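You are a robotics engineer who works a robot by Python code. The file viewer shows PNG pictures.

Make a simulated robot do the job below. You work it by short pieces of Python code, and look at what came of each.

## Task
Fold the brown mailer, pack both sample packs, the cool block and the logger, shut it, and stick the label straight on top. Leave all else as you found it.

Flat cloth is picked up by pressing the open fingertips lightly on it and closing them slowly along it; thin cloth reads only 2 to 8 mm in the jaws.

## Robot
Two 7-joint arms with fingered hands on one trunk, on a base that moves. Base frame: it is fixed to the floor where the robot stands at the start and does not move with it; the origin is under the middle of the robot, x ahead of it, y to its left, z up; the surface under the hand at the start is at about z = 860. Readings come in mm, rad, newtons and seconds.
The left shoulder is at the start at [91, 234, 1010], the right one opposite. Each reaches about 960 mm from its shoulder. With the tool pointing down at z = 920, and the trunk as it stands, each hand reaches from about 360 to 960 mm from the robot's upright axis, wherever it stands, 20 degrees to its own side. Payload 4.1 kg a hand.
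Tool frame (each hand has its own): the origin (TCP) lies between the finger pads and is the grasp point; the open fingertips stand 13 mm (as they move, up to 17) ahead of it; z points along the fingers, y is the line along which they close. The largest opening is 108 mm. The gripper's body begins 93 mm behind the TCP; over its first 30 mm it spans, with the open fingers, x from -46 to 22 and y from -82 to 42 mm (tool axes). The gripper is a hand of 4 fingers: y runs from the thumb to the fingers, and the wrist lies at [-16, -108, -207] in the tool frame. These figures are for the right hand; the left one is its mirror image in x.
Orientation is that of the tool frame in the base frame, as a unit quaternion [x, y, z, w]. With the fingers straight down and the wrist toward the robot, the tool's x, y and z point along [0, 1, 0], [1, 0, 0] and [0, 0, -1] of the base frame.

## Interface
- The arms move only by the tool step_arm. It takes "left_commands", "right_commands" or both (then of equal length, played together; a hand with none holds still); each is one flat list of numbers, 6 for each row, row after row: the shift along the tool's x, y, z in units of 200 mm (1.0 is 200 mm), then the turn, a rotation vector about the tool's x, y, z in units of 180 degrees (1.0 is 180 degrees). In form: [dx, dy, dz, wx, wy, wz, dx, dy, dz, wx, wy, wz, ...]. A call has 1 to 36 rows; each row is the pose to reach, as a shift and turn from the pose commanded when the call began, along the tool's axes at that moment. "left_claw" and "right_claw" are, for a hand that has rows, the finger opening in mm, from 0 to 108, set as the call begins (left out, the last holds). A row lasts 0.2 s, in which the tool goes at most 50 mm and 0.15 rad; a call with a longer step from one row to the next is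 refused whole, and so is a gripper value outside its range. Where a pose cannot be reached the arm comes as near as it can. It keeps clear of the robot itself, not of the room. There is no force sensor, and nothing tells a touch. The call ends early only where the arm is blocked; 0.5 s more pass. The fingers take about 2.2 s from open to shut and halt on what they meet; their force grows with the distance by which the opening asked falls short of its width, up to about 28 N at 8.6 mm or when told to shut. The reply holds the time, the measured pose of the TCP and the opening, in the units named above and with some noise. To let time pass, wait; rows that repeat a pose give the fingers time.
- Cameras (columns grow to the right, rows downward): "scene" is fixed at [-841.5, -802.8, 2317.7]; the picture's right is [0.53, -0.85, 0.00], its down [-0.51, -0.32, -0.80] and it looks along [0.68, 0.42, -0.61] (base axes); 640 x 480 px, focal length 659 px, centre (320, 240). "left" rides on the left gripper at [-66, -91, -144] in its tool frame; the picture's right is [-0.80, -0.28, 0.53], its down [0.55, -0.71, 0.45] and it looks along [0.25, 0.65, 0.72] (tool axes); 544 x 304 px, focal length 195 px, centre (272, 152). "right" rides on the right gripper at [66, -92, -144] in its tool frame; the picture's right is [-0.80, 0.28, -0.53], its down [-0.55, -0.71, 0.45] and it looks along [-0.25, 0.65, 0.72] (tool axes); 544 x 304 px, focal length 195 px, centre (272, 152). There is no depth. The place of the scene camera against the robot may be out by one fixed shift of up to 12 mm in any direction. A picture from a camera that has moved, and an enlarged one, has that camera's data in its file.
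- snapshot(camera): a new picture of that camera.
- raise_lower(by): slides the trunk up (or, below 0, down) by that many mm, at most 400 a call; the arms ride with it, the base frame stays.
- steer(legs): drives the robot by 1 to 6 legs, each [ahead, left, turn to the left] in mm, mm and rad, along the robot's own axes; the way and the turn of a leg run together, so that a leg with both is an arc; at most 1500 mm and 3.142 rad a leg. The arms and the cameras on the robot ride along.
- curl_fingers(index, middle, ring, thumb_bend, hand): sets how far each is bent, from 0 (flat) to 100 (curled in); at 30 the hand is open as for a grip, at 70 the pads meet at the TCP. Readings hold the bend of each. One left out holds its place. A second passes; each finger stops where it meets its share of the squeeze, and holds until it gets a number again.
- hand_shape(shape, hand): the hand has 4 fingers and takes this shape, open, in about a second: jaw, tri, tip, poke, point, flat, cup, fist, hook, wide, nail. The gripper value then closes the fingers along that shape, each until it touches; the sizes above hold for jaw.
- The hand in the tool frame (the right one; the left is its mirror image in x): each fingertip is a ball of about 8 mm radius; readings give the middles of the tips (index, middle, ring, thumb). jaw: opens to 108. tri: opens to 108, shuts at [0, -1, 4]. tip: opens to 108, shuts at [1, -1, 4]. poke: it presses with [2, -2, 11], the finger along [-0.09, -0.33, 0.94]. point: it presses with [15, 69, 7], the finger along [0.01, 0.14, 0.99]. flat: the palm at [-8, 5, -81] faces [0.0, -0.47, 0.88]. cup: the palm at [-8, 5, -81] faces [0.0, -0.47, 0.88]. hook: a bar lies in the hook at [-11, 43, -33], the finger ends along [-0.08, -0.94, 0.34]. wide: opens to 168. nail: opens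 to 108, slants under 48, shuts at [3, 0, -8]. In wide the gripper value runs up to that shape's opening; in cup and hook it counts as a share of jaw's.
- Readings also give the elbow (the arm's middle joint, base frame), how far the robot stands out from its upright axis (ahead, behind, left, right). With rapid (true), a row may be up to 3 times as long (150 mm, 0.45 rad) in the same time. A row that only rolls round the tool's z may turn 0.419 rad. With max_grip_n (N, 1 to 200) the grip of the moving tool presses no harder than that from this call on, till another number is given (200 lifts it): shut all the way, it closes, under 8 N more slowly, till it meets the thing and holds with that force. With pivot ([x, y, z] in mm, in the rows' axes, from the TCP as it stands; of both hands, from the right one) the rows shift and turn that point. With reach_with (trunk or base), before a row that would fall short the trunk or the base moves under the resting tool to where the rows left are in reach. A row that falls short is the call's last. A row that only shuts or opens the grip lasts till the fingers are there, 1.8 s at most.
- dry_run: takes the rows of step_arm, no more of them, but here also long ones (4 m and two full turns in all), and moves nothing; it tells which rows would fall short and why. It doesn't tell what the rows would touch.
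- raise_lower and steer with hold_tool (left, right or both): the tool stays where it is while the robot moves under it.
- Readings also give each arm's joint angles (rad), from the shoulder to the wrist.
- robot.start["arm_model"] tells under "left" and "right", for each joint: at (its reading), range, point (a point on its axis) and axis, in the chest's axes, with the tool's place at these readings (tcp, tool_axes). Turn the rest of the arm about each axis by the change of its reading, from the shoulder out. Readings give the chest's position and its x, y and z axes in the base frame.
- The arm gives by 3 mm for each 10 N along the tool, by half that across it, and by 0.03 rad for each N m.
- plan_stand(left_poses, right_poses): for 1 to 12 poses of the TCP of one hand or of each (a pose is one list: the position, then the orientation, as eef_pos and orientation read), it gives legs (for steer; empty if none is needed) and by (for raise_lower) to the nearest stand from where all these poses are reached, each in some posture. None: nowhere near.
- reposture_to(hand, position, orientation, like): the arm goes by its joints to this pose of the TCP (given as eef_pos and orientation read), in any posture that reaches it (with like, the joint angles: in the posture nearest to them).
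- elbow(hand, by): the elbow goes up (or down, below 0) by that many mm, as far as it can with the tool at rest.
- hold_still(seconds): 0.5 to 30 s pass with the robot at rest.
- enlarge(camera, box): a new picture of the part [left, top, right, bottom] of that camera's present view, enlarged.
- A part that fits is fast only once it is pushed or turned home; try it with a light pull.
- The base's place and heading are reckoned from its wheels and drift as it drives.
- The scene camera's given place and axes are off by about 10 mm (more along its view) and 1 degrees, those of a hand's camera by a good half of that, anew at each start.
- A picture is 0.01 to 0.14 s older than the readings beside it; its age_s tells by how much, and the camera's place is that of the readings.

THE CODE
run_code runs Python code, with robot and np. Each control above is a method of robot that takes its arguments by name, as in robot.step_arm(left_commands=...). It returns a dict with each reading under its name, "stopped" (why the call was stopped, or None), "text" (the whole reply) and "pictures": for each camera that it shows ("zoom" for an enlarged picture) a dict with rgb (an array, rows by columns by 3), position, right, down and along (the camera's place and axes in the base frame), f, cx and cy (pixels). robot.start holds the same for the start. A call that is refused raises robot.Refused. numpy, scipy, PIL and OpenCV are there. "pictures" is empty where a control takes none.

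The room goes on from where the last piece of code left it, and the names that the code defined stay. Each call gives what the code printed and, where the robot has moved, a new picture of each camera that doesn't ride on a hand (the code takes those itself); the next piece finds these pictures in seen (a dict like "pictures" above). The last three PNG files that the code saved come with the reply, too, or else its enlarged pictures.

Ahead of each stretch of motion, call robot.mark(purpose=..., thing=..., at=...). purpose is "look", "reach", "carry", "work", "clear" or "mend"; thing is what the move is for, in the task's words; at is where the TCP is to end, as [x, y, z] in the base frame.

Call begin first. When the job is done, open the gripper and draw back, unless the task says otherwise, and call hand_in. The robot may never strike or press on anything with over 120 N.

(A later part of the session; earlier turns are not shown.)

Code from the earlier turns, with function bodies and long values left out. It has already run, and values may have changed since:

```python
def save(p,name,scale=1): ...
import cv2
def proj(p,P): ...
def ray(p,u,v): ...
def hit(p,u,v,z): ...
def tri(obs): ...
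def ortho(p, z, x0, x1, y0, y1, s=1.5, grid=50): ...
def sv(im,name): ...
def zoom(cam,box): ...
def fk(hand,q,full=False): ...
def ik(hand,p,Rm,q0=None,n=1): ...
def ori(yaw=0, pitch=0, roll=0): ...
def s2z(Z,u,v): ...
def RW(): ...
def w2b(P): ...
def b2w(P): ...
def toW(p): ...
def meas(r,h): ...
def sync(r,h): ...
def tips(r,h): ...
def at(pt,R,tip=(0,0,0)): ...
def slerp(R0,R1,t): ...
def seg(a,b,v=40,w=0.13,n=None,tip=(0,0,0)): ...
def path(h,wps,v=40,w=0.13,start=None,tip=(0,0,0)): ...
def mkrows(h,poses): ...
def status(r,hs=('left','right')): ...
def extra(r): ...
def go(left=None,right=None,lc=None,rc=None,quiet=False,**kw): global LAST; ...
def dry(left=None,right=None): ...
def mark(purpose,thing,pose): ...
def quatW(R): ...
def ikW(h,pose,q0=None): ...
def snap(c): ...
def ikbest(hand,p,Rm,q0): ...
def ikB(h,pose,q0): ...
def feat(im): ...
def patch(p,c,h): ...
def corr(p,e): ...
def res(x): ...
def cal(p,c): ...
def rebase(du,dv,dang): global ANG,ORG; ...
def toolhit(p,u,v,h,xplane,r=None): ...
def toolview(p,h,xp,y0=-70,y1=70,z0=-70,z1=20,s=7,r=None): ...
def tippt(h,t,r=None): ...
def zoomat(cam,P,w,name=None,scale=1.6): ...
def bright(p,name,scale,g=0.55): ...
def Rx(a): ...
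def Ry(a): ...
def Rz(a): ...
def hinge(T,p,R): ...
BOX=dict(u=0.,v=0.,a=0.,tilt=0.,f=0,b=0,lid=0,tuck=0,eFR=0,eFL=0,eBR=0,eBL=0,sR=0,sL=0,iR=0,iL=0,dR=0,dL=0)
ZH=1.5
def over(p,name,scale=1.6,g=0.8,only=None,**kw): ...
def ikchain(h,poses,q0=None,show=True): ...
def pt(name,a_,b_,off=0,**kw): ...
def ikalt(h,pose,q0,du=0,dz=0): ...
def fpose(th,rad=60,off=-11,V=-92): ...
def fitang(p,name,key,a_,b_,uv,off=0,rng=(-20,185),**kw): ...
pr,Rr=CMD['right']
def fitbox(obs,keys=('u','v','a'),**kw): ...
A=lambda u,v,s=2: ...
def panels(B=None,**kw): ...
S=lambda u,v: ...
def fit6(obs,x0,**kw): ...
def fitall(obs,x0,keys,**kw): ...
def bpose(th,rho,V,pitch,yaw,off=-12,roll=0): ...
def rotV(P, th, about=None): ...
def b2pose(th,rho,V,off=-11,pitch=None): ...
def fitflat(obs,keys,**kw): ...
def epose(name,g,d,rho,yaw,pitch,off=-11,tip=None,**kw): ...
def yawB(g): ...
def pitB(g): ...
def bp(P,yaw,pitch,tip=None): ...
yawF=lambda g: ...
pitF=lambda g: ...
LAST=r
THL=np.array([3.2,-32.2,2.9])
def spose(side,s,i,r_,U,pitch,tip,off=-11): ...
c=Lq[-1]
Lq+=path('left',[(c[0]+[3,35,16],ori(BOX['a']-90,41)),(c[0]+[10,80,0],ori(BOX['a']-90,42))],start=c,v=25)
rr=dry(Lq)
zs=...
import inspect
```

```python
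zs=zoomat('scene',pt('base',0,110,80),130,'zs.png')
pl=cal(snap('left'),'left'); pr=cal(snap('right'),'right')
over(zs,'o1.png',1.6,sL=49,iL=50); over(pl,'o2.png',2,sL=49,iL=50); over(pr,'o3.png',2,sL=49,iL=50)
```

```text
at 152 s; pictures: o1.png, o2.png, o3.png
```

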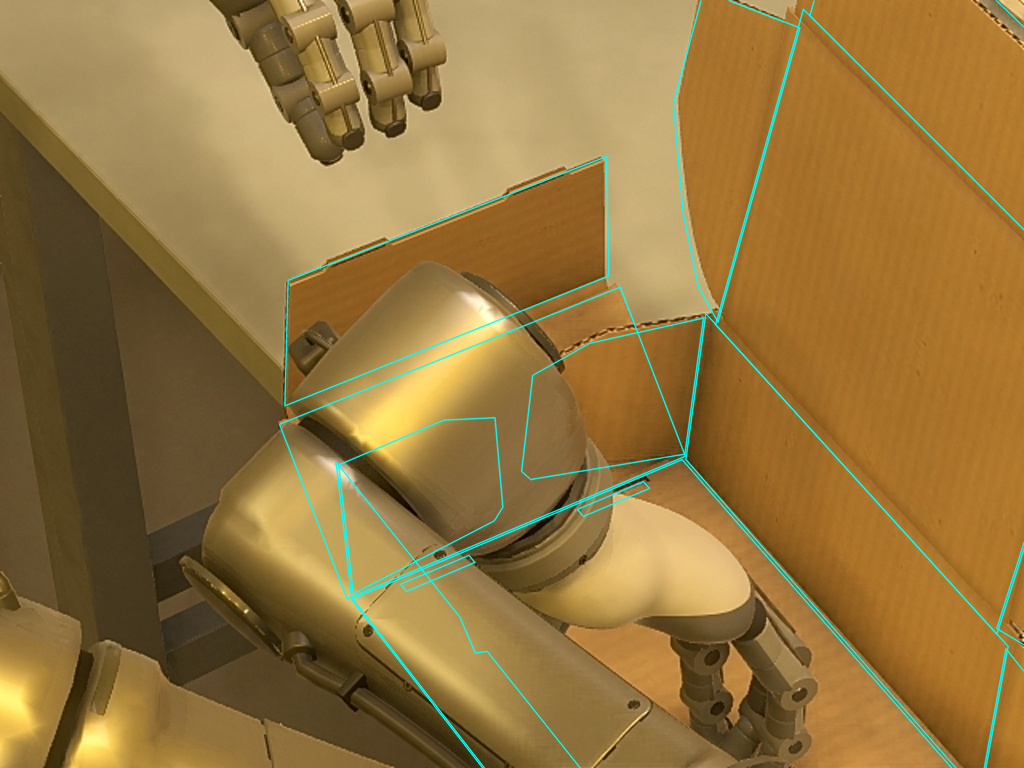

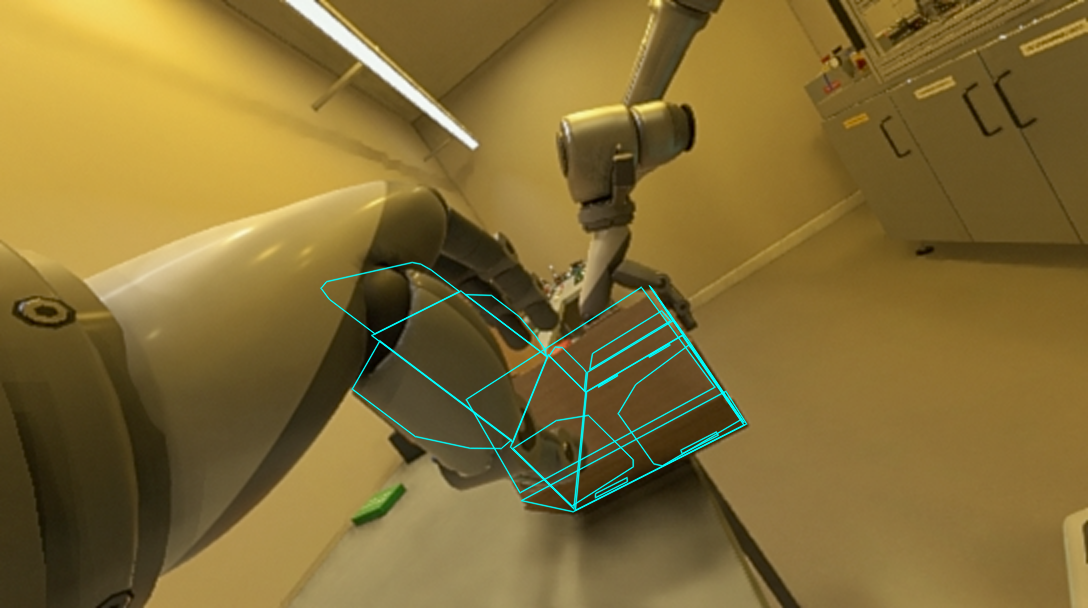

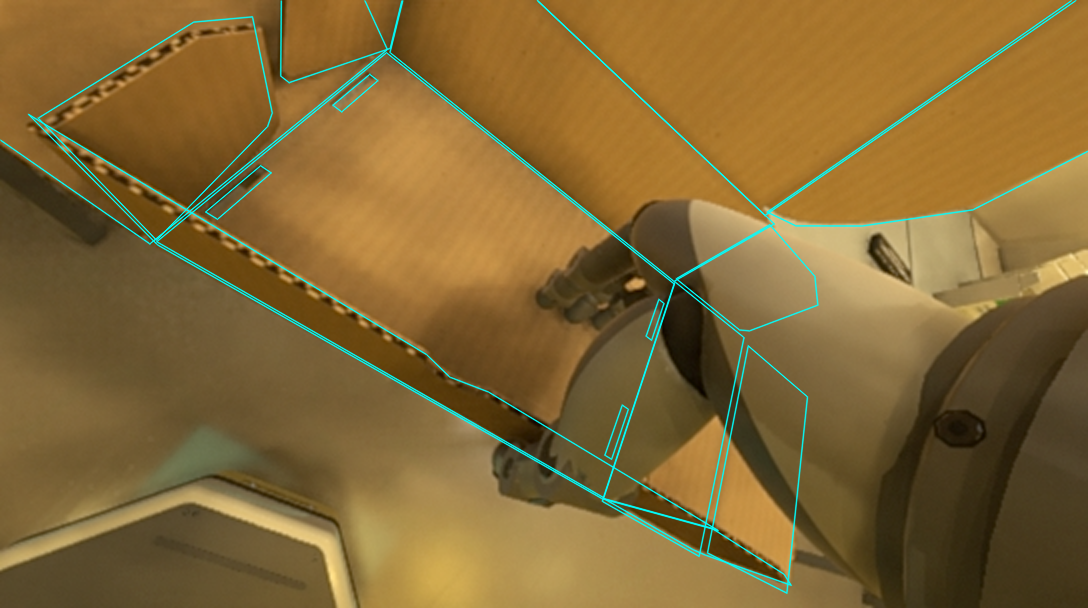

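```python
BOX.update(sL=49,iL=50)
def toB(P):
    T=panels()['base'][0]; return (np.linalg.inv(T)@np.r_[P,1])[:3]
def FT(o,h='left'): return np.array([10 if h=='left' else -10,7.5+0.5*o,4.5])
def TT(o,h='left'): return np.array([3.2 if h=='left' else -3.2,-(6.3+0.5*o),2.9])
def show(ps,o,h='left'):
    for p in ps:
        print('tcp',toB(p[0]).round(0),'fing',toB(p[0]+p[1]@FT(o,h)).round(0),'thumb',toB(p[0]+p[1]@TT(o,h)).round(0))
o=60
keys=[(49,50,55,42,-18),(60,52,55,38,-11),(72,56,55,34,-11),(84,63,55,29,-11),(90,75,54,23,-11),(90,88,53,19,-11),(90,100,53,16,-11)]
wp=[spose('L',s,i,r_,0,p_,FT(o),off) for s,i,r_,p_,off in keys]
show(wp,o)
P1=path('left',[wp[0]+(30,)]+wp[1:],v=12,tip=FT(o)); print(len(P1))
dry(left=P1)
print(LAST['left_fingertips'],LAST['left_joint angles'])
```

```text
tcp [-10. 209. 101.] fing [  0. 178. 123.] thumb [ -7. 234.  74.]
tcp [-10. 178. 110.] fing [  0. 145. 129.] thumb [ -7. 204.  85.]
tcp [-10. 148. 114.] fing [ -0. 114. 131.] thumb [ -7. 176.  91.]
tcp [-10. 117. 109.] fing [  0.  82. 123.] thumb [ -7. 148.  89.]
tcp [-10. 100.  98.] fing [ -0.  64. 108.] thumb [ -7. 132.  81.]
tcp [-10.  97.  88.] fing [-0. 60. 96.] thumb [ -7. 130.  74.]
tcp [-10.  95.  78.] fing [ 0. 58. 84.] thumb [ -7. 129.  66.]
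15
dry: every row is in reach
left fingertips at the last pose, as now bent (base frame): [[312.0, 214.0, 945.0], [329.0, 206.0, 944.0], [346.0, 199.0, 949.0], [349.0, 269.0, 927.0]]
[[-8.8, 32.3, 4.4], [10.2, 33.1, 5.0], [27.2, 34.5, -0.1], [2.6, -35.6, 2.2]] [0.496, 1.084, -0.52, 1.806, 2.492, -1.059, -1.367]
at 152 s; pictures: scene
```

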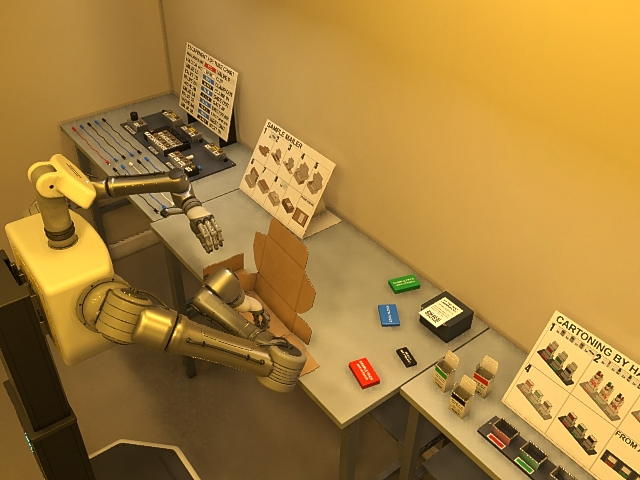

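```python
mark('work','mailer left side wall',P1[-1])
r=go(left=P1,lc=60)
S0=snap('scene')
zs=zoomat('scene',pt('base',0,80,60),130,'zs.png')
pl=cal(snap('left'),'left'); pr=cal(snap('right'),'right')
over(zs,'o1.png',1.6,sL=90,iL=100); over(pl,'o2.png',2,sL=90,iL=100); over(pr,'o3.png',2,sL=90,iL=100)
```

```text
>> left joints allow a turn about the tool's z of: [3.142, -2.094]
t 155.4 stopped None
left pos [-164.3   61.    82.3] err [-0.8  0.6  3.8] rot [-0.7  0.2 -0. ] open 60.4 q [ 0.91  0.97 -1.13  2.07  1.71 -0.67 -0.63]
   tips tool [[-9.4, 37.8, 4.5], [9.7, 38.9, 3.9], [28.0, 38.0, -0.2], [4.1, -38.0, 3.0]] 
   tips W [[-176.2, 24.3, 88.9], [-157.2, 22.0, 89.7], [-138.8, 22.8, 93.4], [-157.7, 96.2, 68.5]]
at 155 s; pictures: scene, o1.png, o2.png, o3.png
```

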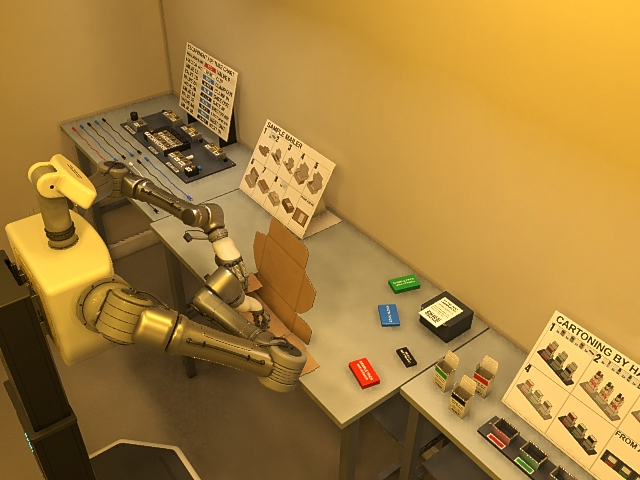

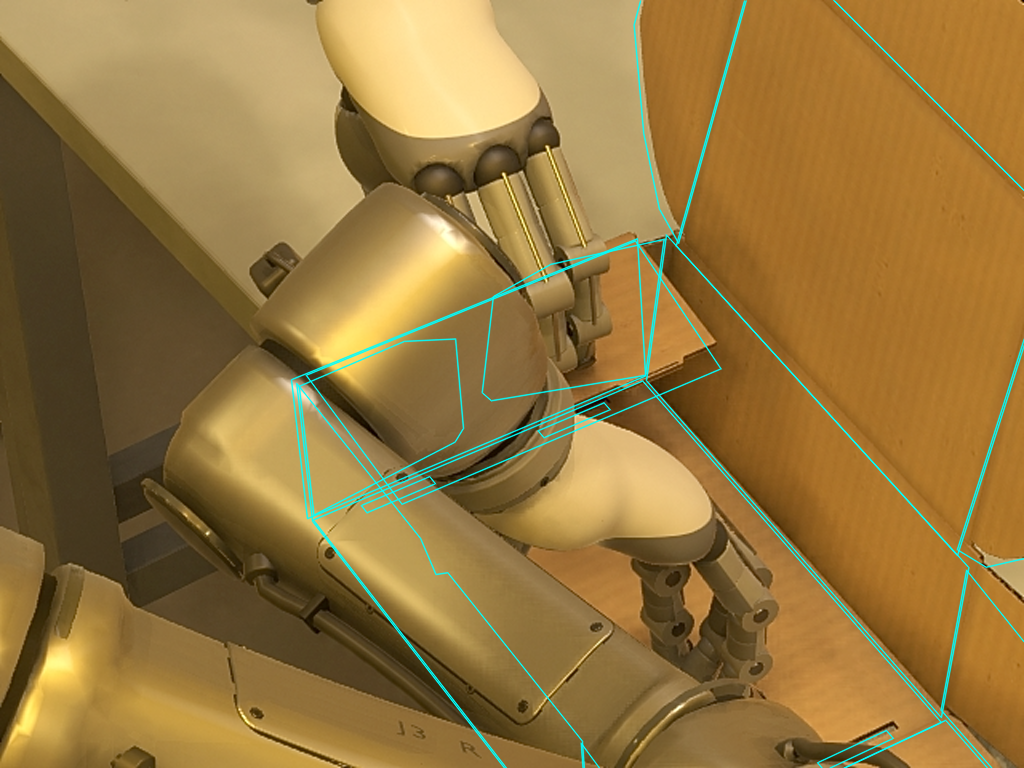

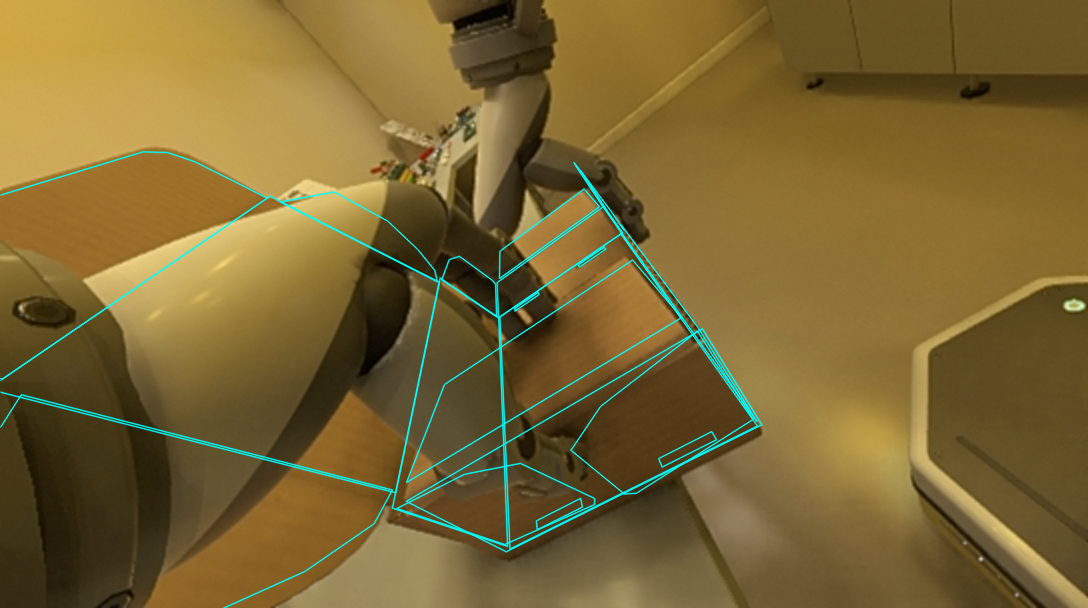

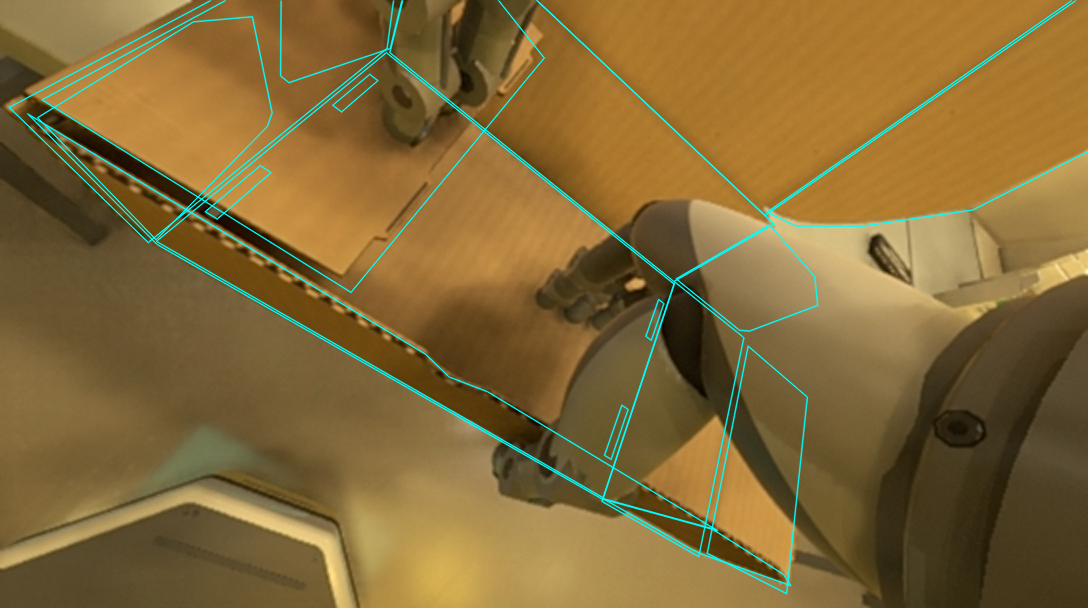

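```python
def pinchpose(side,Vth,Zf,o,pitch,h='left',U=0):
    # thumb ball at |V|=Vth, finger balls at height Zf
    sg=1 if side=='L' else -1
    R=ori(BOX['a']-sg*90,pitch); Rb=Rz(BOX['a']).T@R
    f=Rb@FT(o,h); t=Rb@TT(o,h)
    P=np.array([U-f[0],sg*Vth-t[1],Zf-f[2]])
    return (pt('base',P[0],P[1],P[2]-ZH),R)
o=48
wp=[pinchpose('L',126,72,o,13),pinchpose('L',126.5,60,o,9),pinchpose('L',127,47,o,6)]
show(wp,o)
P2=path('left',wp,v=8,tip=FT(o)); print(len(P2))
d=dry(left=P2)
if 'every row' in d['text']:
    mark('work','mailer left inner wall',P2[-1])
    r=go(left=P2,lc=o)
    S0=snap('scene')
    zs=zoomat('scene',pt('base',0,80,60),130,'zs.png')
    pl=cal(snap('left'),'left'); pr=cal(snap('right'),'right')
    over(zs,'o1.png',1.6,sL=90,iL=135); over(pl,'o2.png',2,sL=90,iL=135); over(pr,'o3.png',2,sL=90,iL=135)
```

```text
tcp [-10.  97.  69.] fing [ 0. 65. 72.] thumb [ -7. 126.  60.]
tcp [-10.  97.  60.] fing [-0. 65. 60.] thumb [ -7. 126.  52.]
tcp [-10.  97.  48.] fing [ 0. 65. 47.] thumb [ -7. 127.  42.]
6
dry: every row is in reach
left fingertips at the last pose, as now bent (base frame): [[310.0, 211.0, 910.0], [327.0, 202.0, 910.0], [344.0, 197.0, 914.0], [353.0, 275.0, 902.0]]
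>> left joints allow a turn about the tool's z of: [2.793, -2.094]
t 157.0 stopped None
left pos [-163.2   60.    66.7] err [ 0.1 -2.6 18.5] rot [-3.1  0.1 -0.2] open 54.2 q [ 0.97  0.93 -1.21  2.06  1.56 -0.73 -0.48]
   tips tool [[-8.5, 35.2, 4.3], [9.1, 35.4, 3.7], [27.9, 30.4, -0.3], [3.2, -34.0, 2.3]] 
   tips W [[-174.2, 25.3, 68.0], [-156.7, 23.9, 68.7], [-137.5, 28.1, 71.9], [-157.5, 92.9, 59.1]]
at 157 s; pictures: scene, o1.png, o2.png, o3.png
```

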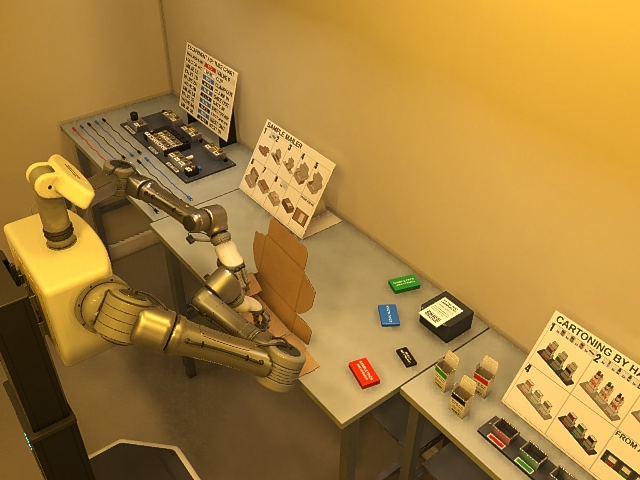

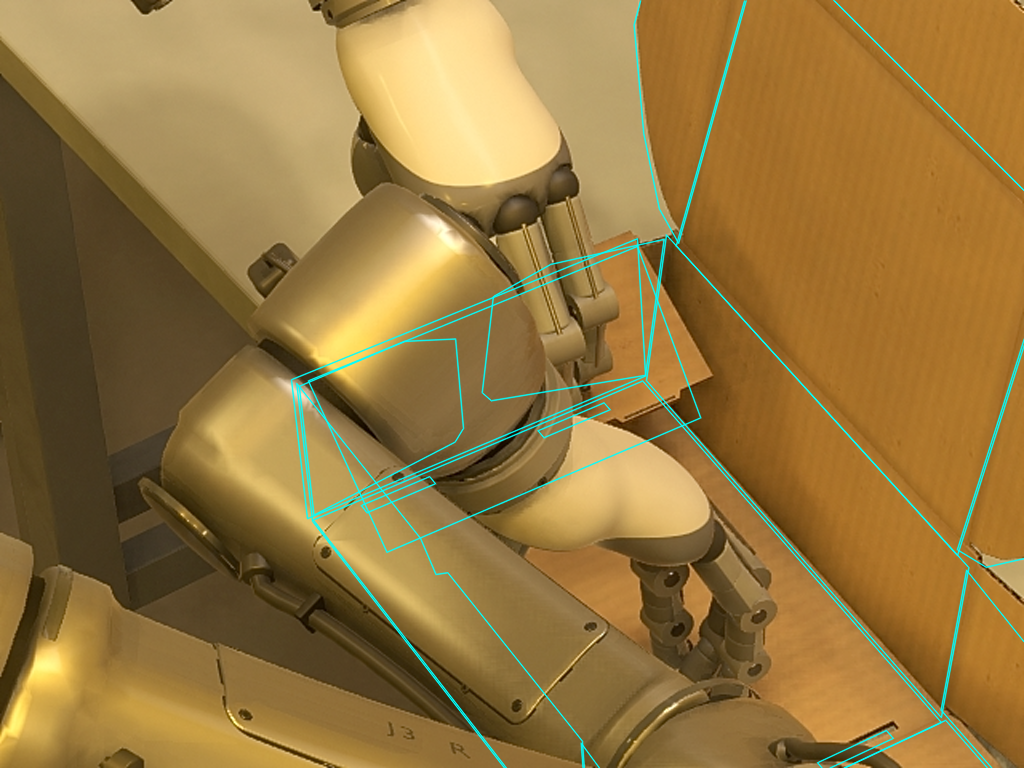

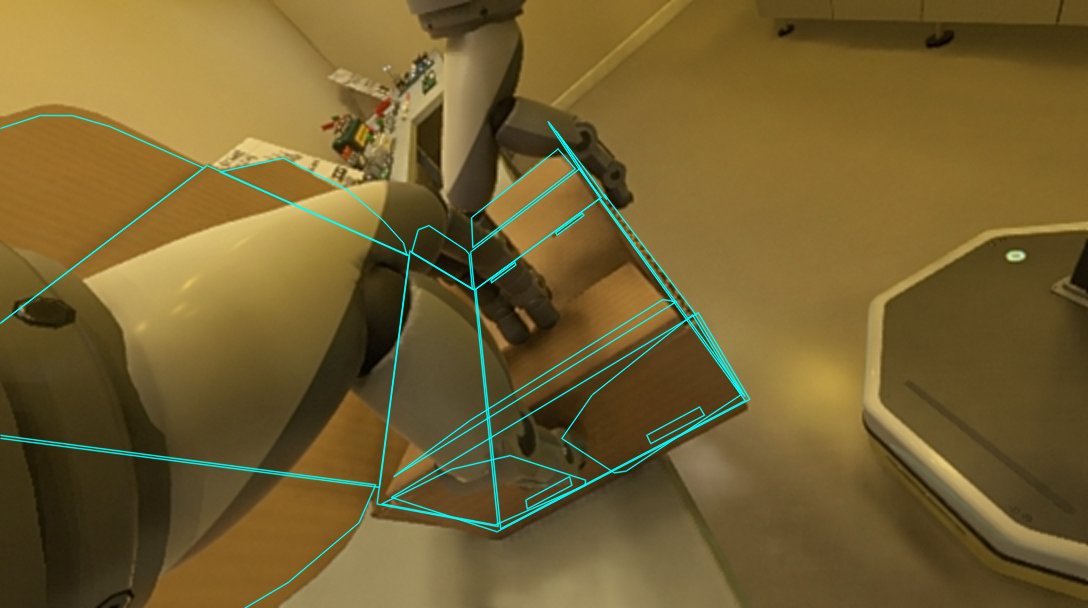

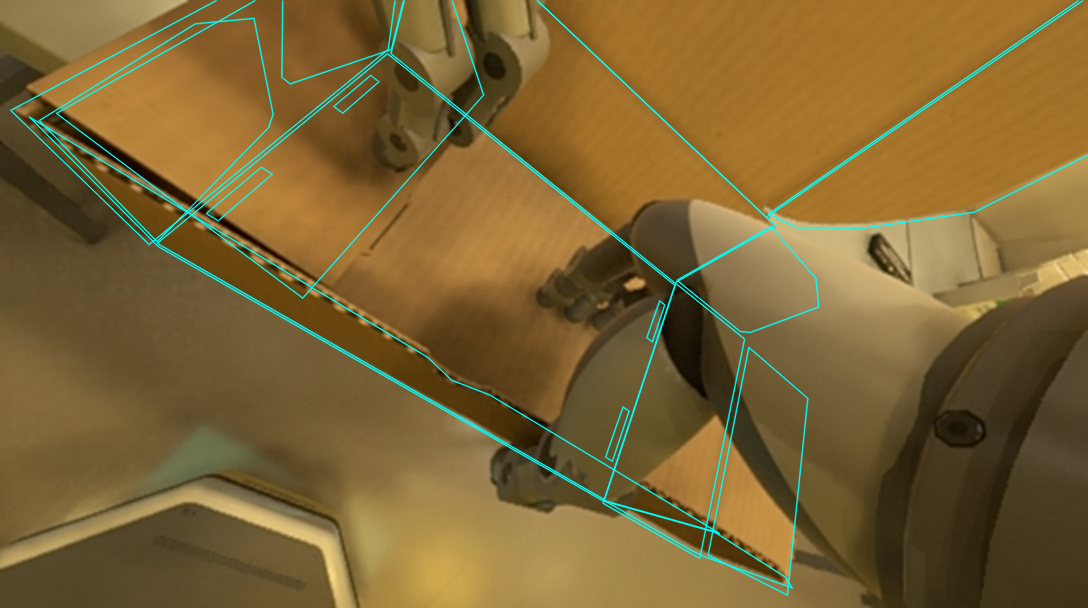

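```python
z1=zoom('right',[0,0,272,152]); save(z1,'z1.png',2)
z2=zoom('left',[170,110,410,290]); save(z2,'z2.png',2)
z3=zoomat('scene',pt('base',60,95,60),50,'z3.png')
print([toB(x).round(1) for x in tips(LAST,'left')])
print(LAST['text'])
```

```text
[array([-18.3,  59.2,  68. ]), array([-0.7, 59. , 68.7]), array([18.1, 64.5, 71.9]), array([ -6.4, 127.8,  59.1])]
time: 157.0
left_eef_pos: [333.2, 239.6, 926.7]
left_orientation: [0.975, -0.206, -0.015, 0.078]
left_gripper_width: 54.2
left_shape: jaw
left_bend: [50.0, 49.0, 54.0, 49.0]
left_fingertips: [[-8.5, 35.2, 4.3], [9.1, 35.4, 3.7], [27.9, 30.4, -0.3], [3.2, -34.0, 2.3]]
left_joint angles: [0.97, 0.93, -1.208, 2.065, 1.559, -0.733, -0.483]
left_elbow: [344.2, 694.4, 1176.7]
right_eef_pos: [239.3, 131.9, 887.7]
right_orientation: [0.831, 0.544, -0.066, -0.099]
right_gripper_width: 80.3
right_shape: fingers
right_bend: [32.0, 33.0, 30.0, 48.0]
right_fingertips: [[7.6, 56.7, 5.0], [-10.1, 57.7, 2.4], [-27.0, 61.1, 0.3], [-2.6, -37.2, 2.6]]
right_joint angles: [0.887, 0.749, -1.395, 2.302, 0.565, -1.635, 1.749]
right_elbow: [26.3, -165.6, 1108.9]
left joints allow a turn about the tool's z of: [2.793, -2.094]
trunk travel left (down, up): [-780.0, 160.0]
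robot x, y, heading: [-167.7, 373.4, -0.361]
stands out: [585.0, 289.0, 549.0, 502.0]
chest position: [-166.5, 373.1, 1274.4]
chest axes: [[0.9354, -0.3535, 0.0012], [0.3535, 0.9354, -0.0007], [-0.0009, 0.0011, 1.0]]
at 157 s; pictures: z1.png, z2.png, z3.png
```

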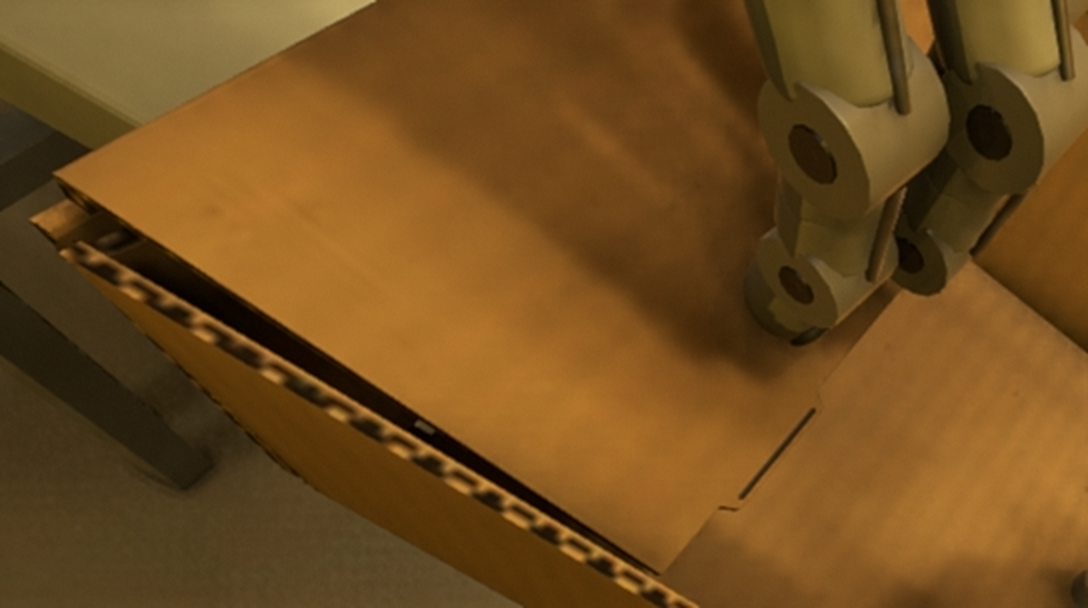

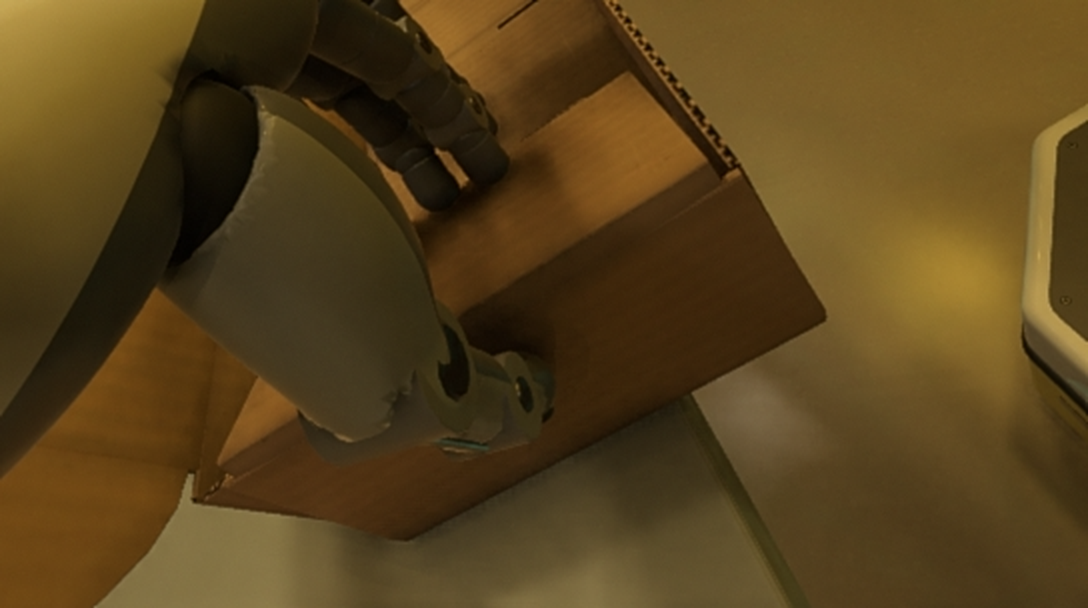

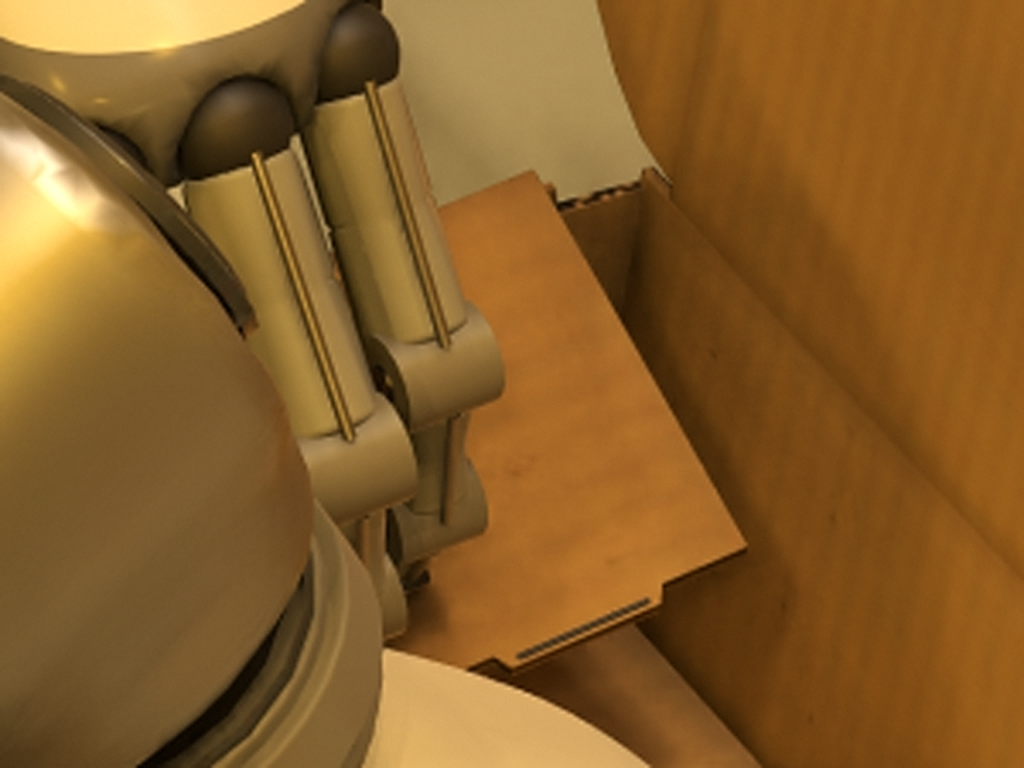

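```python
o=57
wp=[pinchpose('L',131,52,o,11),pinchpose('L',130,45,o,19)]
show(wp,o)
P3=path('left',wp,v=8,w=0.07,tip=FT(o)); print(len(P3))
mark('work','mailer left inner wall',P3[-1])
r=go(left=P3,lc=o)
print([toB(x).round(1) for x in tips(LAST,'left')])
S0=snap('scene')
zs=zoomat('scene',pt('base',0,80,60),100,'zs.png')
pl=cal(snap('left'),'left'); pr=cal(snap('right'),'right')
over(zs,'o1.png',1.6,sL=90,iL=135); over(pl,'o2.png',2,sL=90,iL=135); over(pr,'o3.png',2,sL=90,iL=135)
```

```text
tcp [-10.  97.  50.] fing [ 0. 61. 52.] thumb [ -7. 131.  40.]
tcp [-10.  98.  38.] fing [ 0. 63. 45.] thumb [ -7. 130.  23.]
4
>> left joints allow a turn about the tool's z of: [4.189, -0.175]
t 158.3 stopped None
left pos [-162.    61.5   54.2] err [ 1.2 -2.  16.7] rot [-3.  -0.3 -0.3] open 62.9 q [ 0.83  0.94 -1.09  1.99  1.85 -0.64 -0.85]
   tips tool [[-8.7, 41.4, 4.2], [10.0, 44.0, 5.1], [27.9, 37.9, 0.1], [2.9, -34.8, 2.4]] 
   tips W [[-173.8, 22.3, 65.7], [-155.3, 18.1, 66.0], [-136.9, 24.3, 68.5], [-156.6, 92.6, 39.0]]
[array([-17.7,  56.2,  65.7]), array([ 1. , 53.4, 66. ]), array([18.9, 60.8, 68.5]), array([ -5.4, 127.5,  39. ])]
at 158 s; pictures: scene, o1.png, o2.png, o3.png
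```

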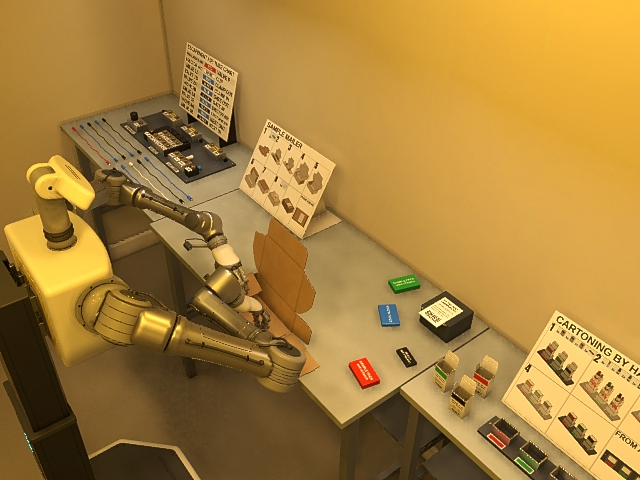

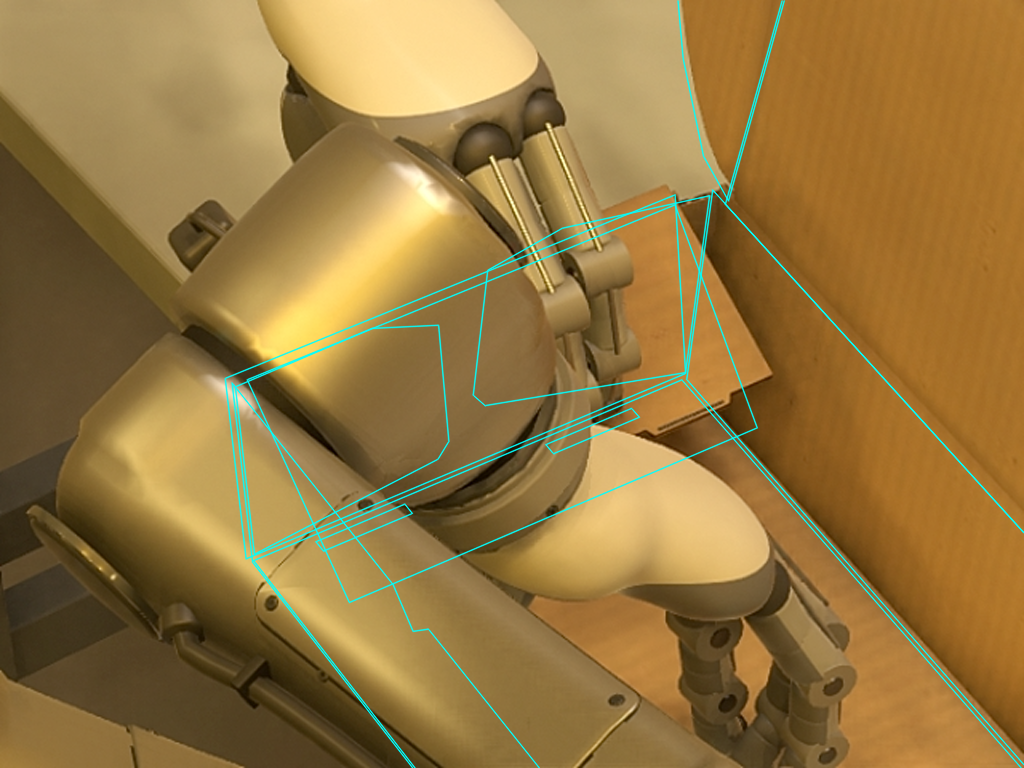

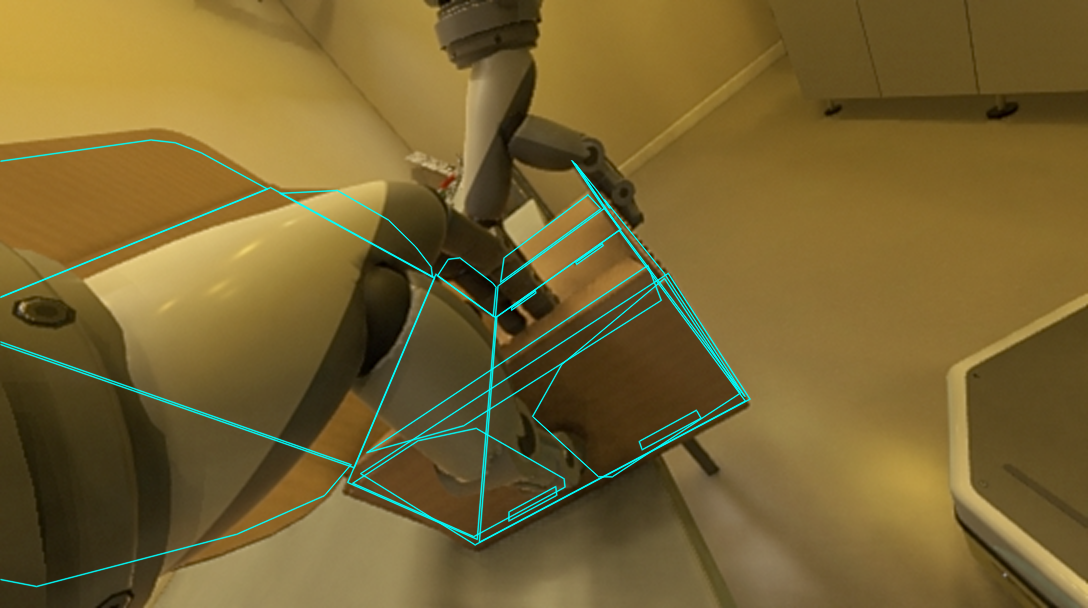

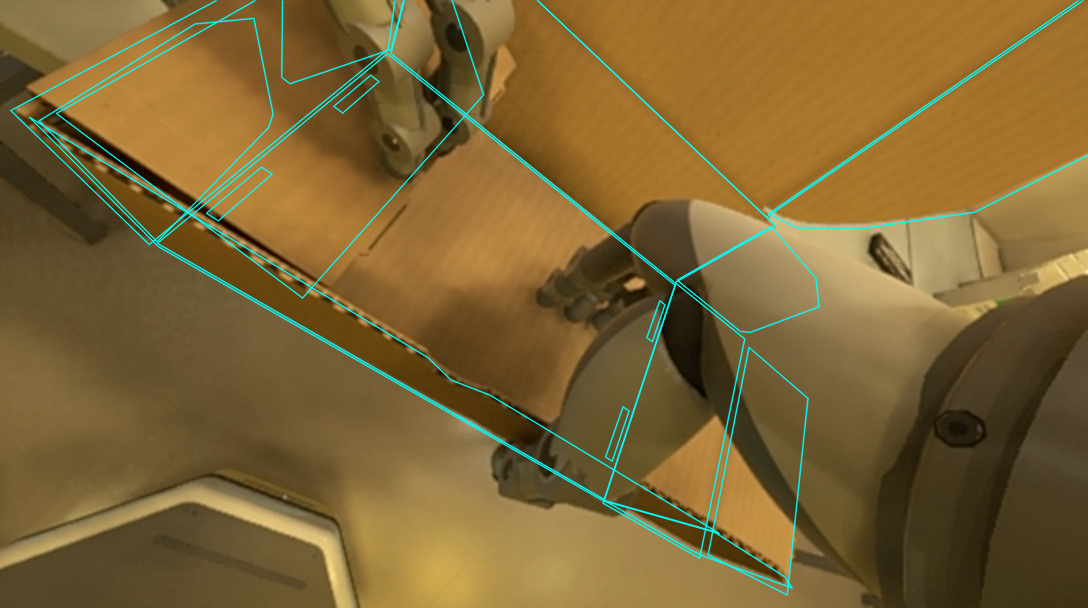

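```python
za=zoomat('right',pt('base',-76,113,78),70,'za.png',1.6)
zb=zoomat('left',pt('base',76,115,70),80,'zb.png',1.6)
zc=zoomat('left',pt('base',-76,113,78),70,'zc.png',1.6)
for n,z in(('za.png',za),('zb.png',zb),('zc.png',zc)):
    im=np.clip(255*(z['rgb']/255.)**0.6,0,255).astype(np.uint8); sv(cv2.resize(im,None,fx=2,fy=2,interpolation=cv2.INTER_CUBIC),n)
print(toB(za['position']),toB(zb['position']))
```

```text
[-103.53950936   21.38405167  194.30177759] [-70.64162558 237.61314922 153.4489798 ]
at 158 s; pictures: za.png, zb.png, zc.png
```

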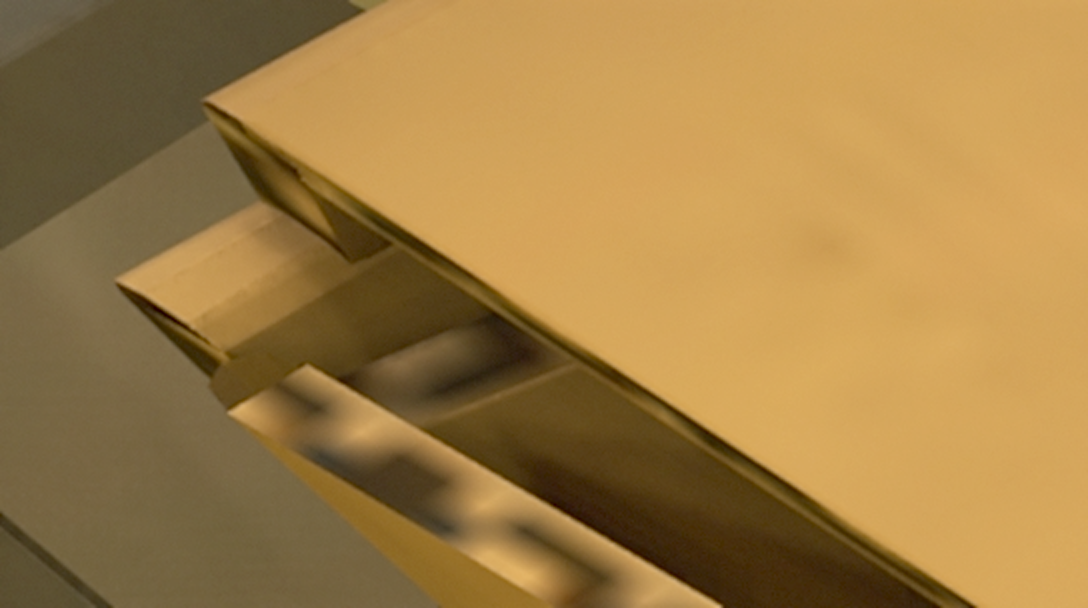

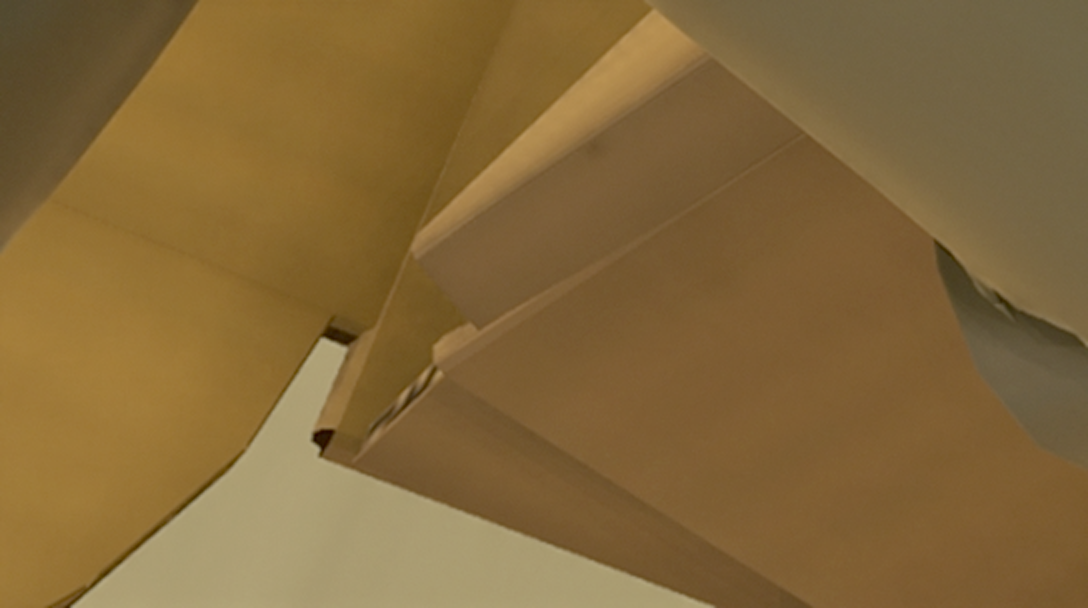

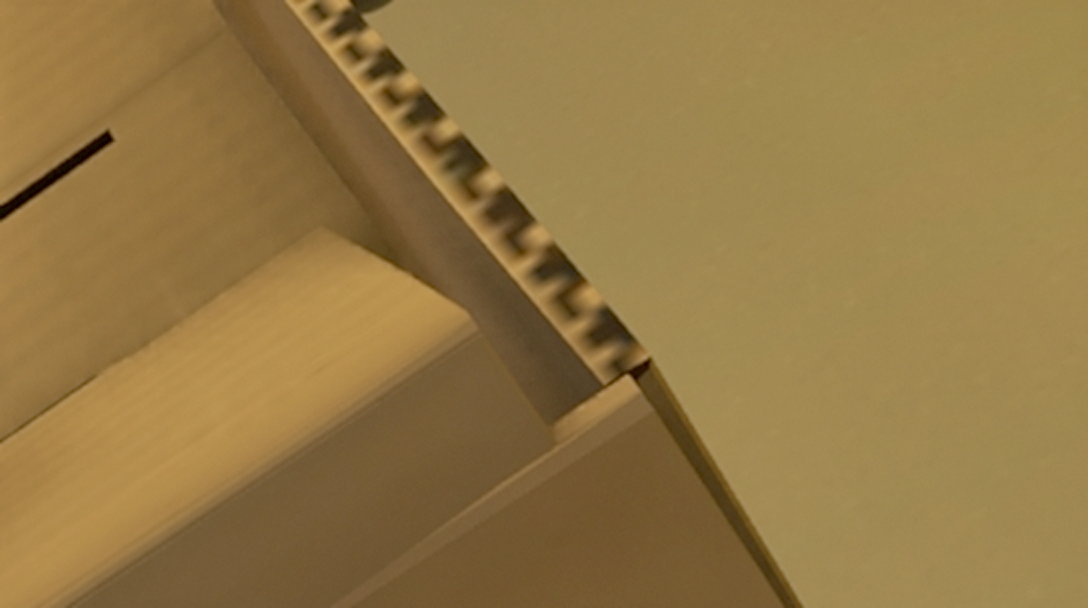

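```python
def hitB(p,uv,axis,val):
    T=panels()['base'][0]; o,d=ray(p,*uv); Ti=np.linalg.inv(T); o=(Ti@np.r_[o,1])[:3]; d=Ti[:3,:3]@d
    t=(val-o[axis])/d[axis]; return (o+t*d).round(1)
def triB(*obs): return toB(tri(*obs)) 
for n,uv in [('outer top out',(118,283)),('outer top out2',(262,203)),('fw top out',(230,412)),('fw top in',(308,365)),('fw in2',(720,605)),('ear in1',(425,425)),('ear in2',(575,365)),('ear out1',(345,378)),('ear out2',(495,315))]:
    print(n,hitB(za,A(*uv),2,77),hitB(za,A(*uv),2,75))
for n,uv in [('inner top',(205,100)),('strip in low',(350,260)),('inner edge',(975,605))]:
    print(n,hitB(za,A(*uv),0,-74),hitB(za,A(*uv),0,-73))
print('zc')
for n,uv in [('outer top',(635,385)),('strip top',(478,332)),('inner top',(468,315)),('strip low',(555,435)),('inner end',(325,228)),('fw top',(650,358))]:
    print(n,hitB(zc,A(*uv),1,118),hitB(zc,A(*uv),1,115),hitB(zc,A(*uv),1,45))
print('zb')
for n,uv in [('outer top',(440,365)),('strip top',(415,260)),('strip low',(480,328)),('ear top1',(365,445)),('ear top2',(440,372)),('bw',(322,455))]:
    print(n,hitB(zb,A(*uv),1,118),hitB(zb,A(*uv),1,115))
```

```text
outer top out [-77.2 117.8  77. ] [-76.8 119.5  75. ]
outer top out2 [-73.1 117.9  77. ] [-72.5 119.5  75. ]
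fw top out [-78.7 113.6  77. ] [-78.3 115.1  75. ]
fw top in [-76.4 113.6  77. ] [-76.  115.2  75. ]
fw in2 [-76.2 102.6  77. ] [-75.7 104.   75. ]
ear in1 [-76.2 110.8  77. ] [-75.7 112.3  75. ]
ear in2 [-72.3 110.1  77. ] [-71.7 111.6  75. ]
ear out1 [-76.2 112.9  77. ] [-75.7 114.4  75. ]
ear out2 [-72.2 112.3  77. ] [-71.7 113.9  75. ]
inner top [-74.  112.7  86.7] [-73.  115.8  83.1]
strip in low [-74.  112.8  80.4] [-73.  115.9  76.5]
inner edge [-74.   94.1  84.1] [-73.   96.6  80.4]
zc
outer top [-77.1 118.   76.8] [-77.3 115.   74.9] [-81.  45.  30.]
strip top [-72.8 118.   83.6] [-72.8 115.   81.8] [-74.1  45.   40.9]
inner top [-72.8 118.   84.6] [-72.9 115.   82.8] [-74.2  45.   42.5]
strip low [-73.  118.   76.9] [-73.1 115.   75. ] [-74.5  45.   30.2]
inner end [-69.9 118.   92.1] [-69.9 115.   90.6] [-69.5  45.   54.6]
fw top [-78.3 118.   77.6] [-78.5 115.   75.7] [-82.9  45.   31.3]
zb
outer top [ 81.2 118.   74.7] [ 85.  115.   72.7]
strip top [ 74.5 118.   82.5] [ 78.2 115.   80.7]
strip low [ 76.5 118.   75.4] [ 80.2 115.   73.5]
ear top1 [ 91.1 118.   72.6] [ 95.1 115.   70.6]
ear top2 [ 81.8 118.   74.3] [ 85.6 115.   72.3]
bw [ 93.9 118.   73.8] [ 98.1 115.   71.8]
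at 158 s; pictures: none, as the robot has not moved
```

```python
za0,zb0,zc0=za,zb,zc
o=60
wp=[pinchpose('L',131,70,o,17),pinchpose('L',131,86,o,16)]
show(wp,o)
P4=path('left',wp,v=14,w=0.07,tip=FT(o)); print(len(P4))
mark('mend','mailer left inner wall',P4[-1])
r=go(left=P4,lc=o)
print([toB(x).round(1) for x in tips(LAST,'left')])
def gam(z,n,g=0.6,s=2): sv(cv2.resize(np.clip(255*(z['rgb']/255.)**g,0,255).astype(np.uint8),None,fx=s,fy=s,interpolation=cv2.INTER_CUBIC),n)
za=zoomat('right',pt('base',-76,113,78),70); gam(za,'za.png')
zb=zoomat('left',pt('base',76,115,70),80); gam(zb,'zb.png')
pr=cal(snap('right'),'right'); over(pr,'o3.png',2,g=0.6,sL=90,iL=100)
```

```text
tcp [-10.  97.  63.] fing [ 0. 60. 70.] thumb [ -7. 131.  50.]
tcp [-10.  97.  80.] fing [ 0. 60. 86.] thumb [ -7. 131.  67.]
4
>> left joints allow a turn about the tool's z of: [3.142, -2.793]
t 159.6 stopped None
left pos [-161.8   63.    81.9] err [1.5 0.7 1.9] rot [-0.7  0.1 -0. ] open 53.1 q [ 0.92  0.98 -1.14  2.07  1.73 -0.67 -0.64]
   tips tool [[-9.1, 34.8, 3.8], [10.1, 37.7, 4.1], [28.8, 36.9, 0.1], [2.6, -31.0, 3.5]] 
   tips W [[-173.3, 29.3, 88.3], [-154.3, 25.1, 88.8], [-135.5, 25.8, 92.4], [-157.2, 91.5, 69.6]]
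[array([-17.7,  63.3,  88.3]), array([ 1.5, 60.4, 88.8]), array([20.2, 62.3, 92.4]), array([ -6. , 126.4,  69.6])]
at 160 s; pictures: scene, za.png, zb.png, o3.png
```

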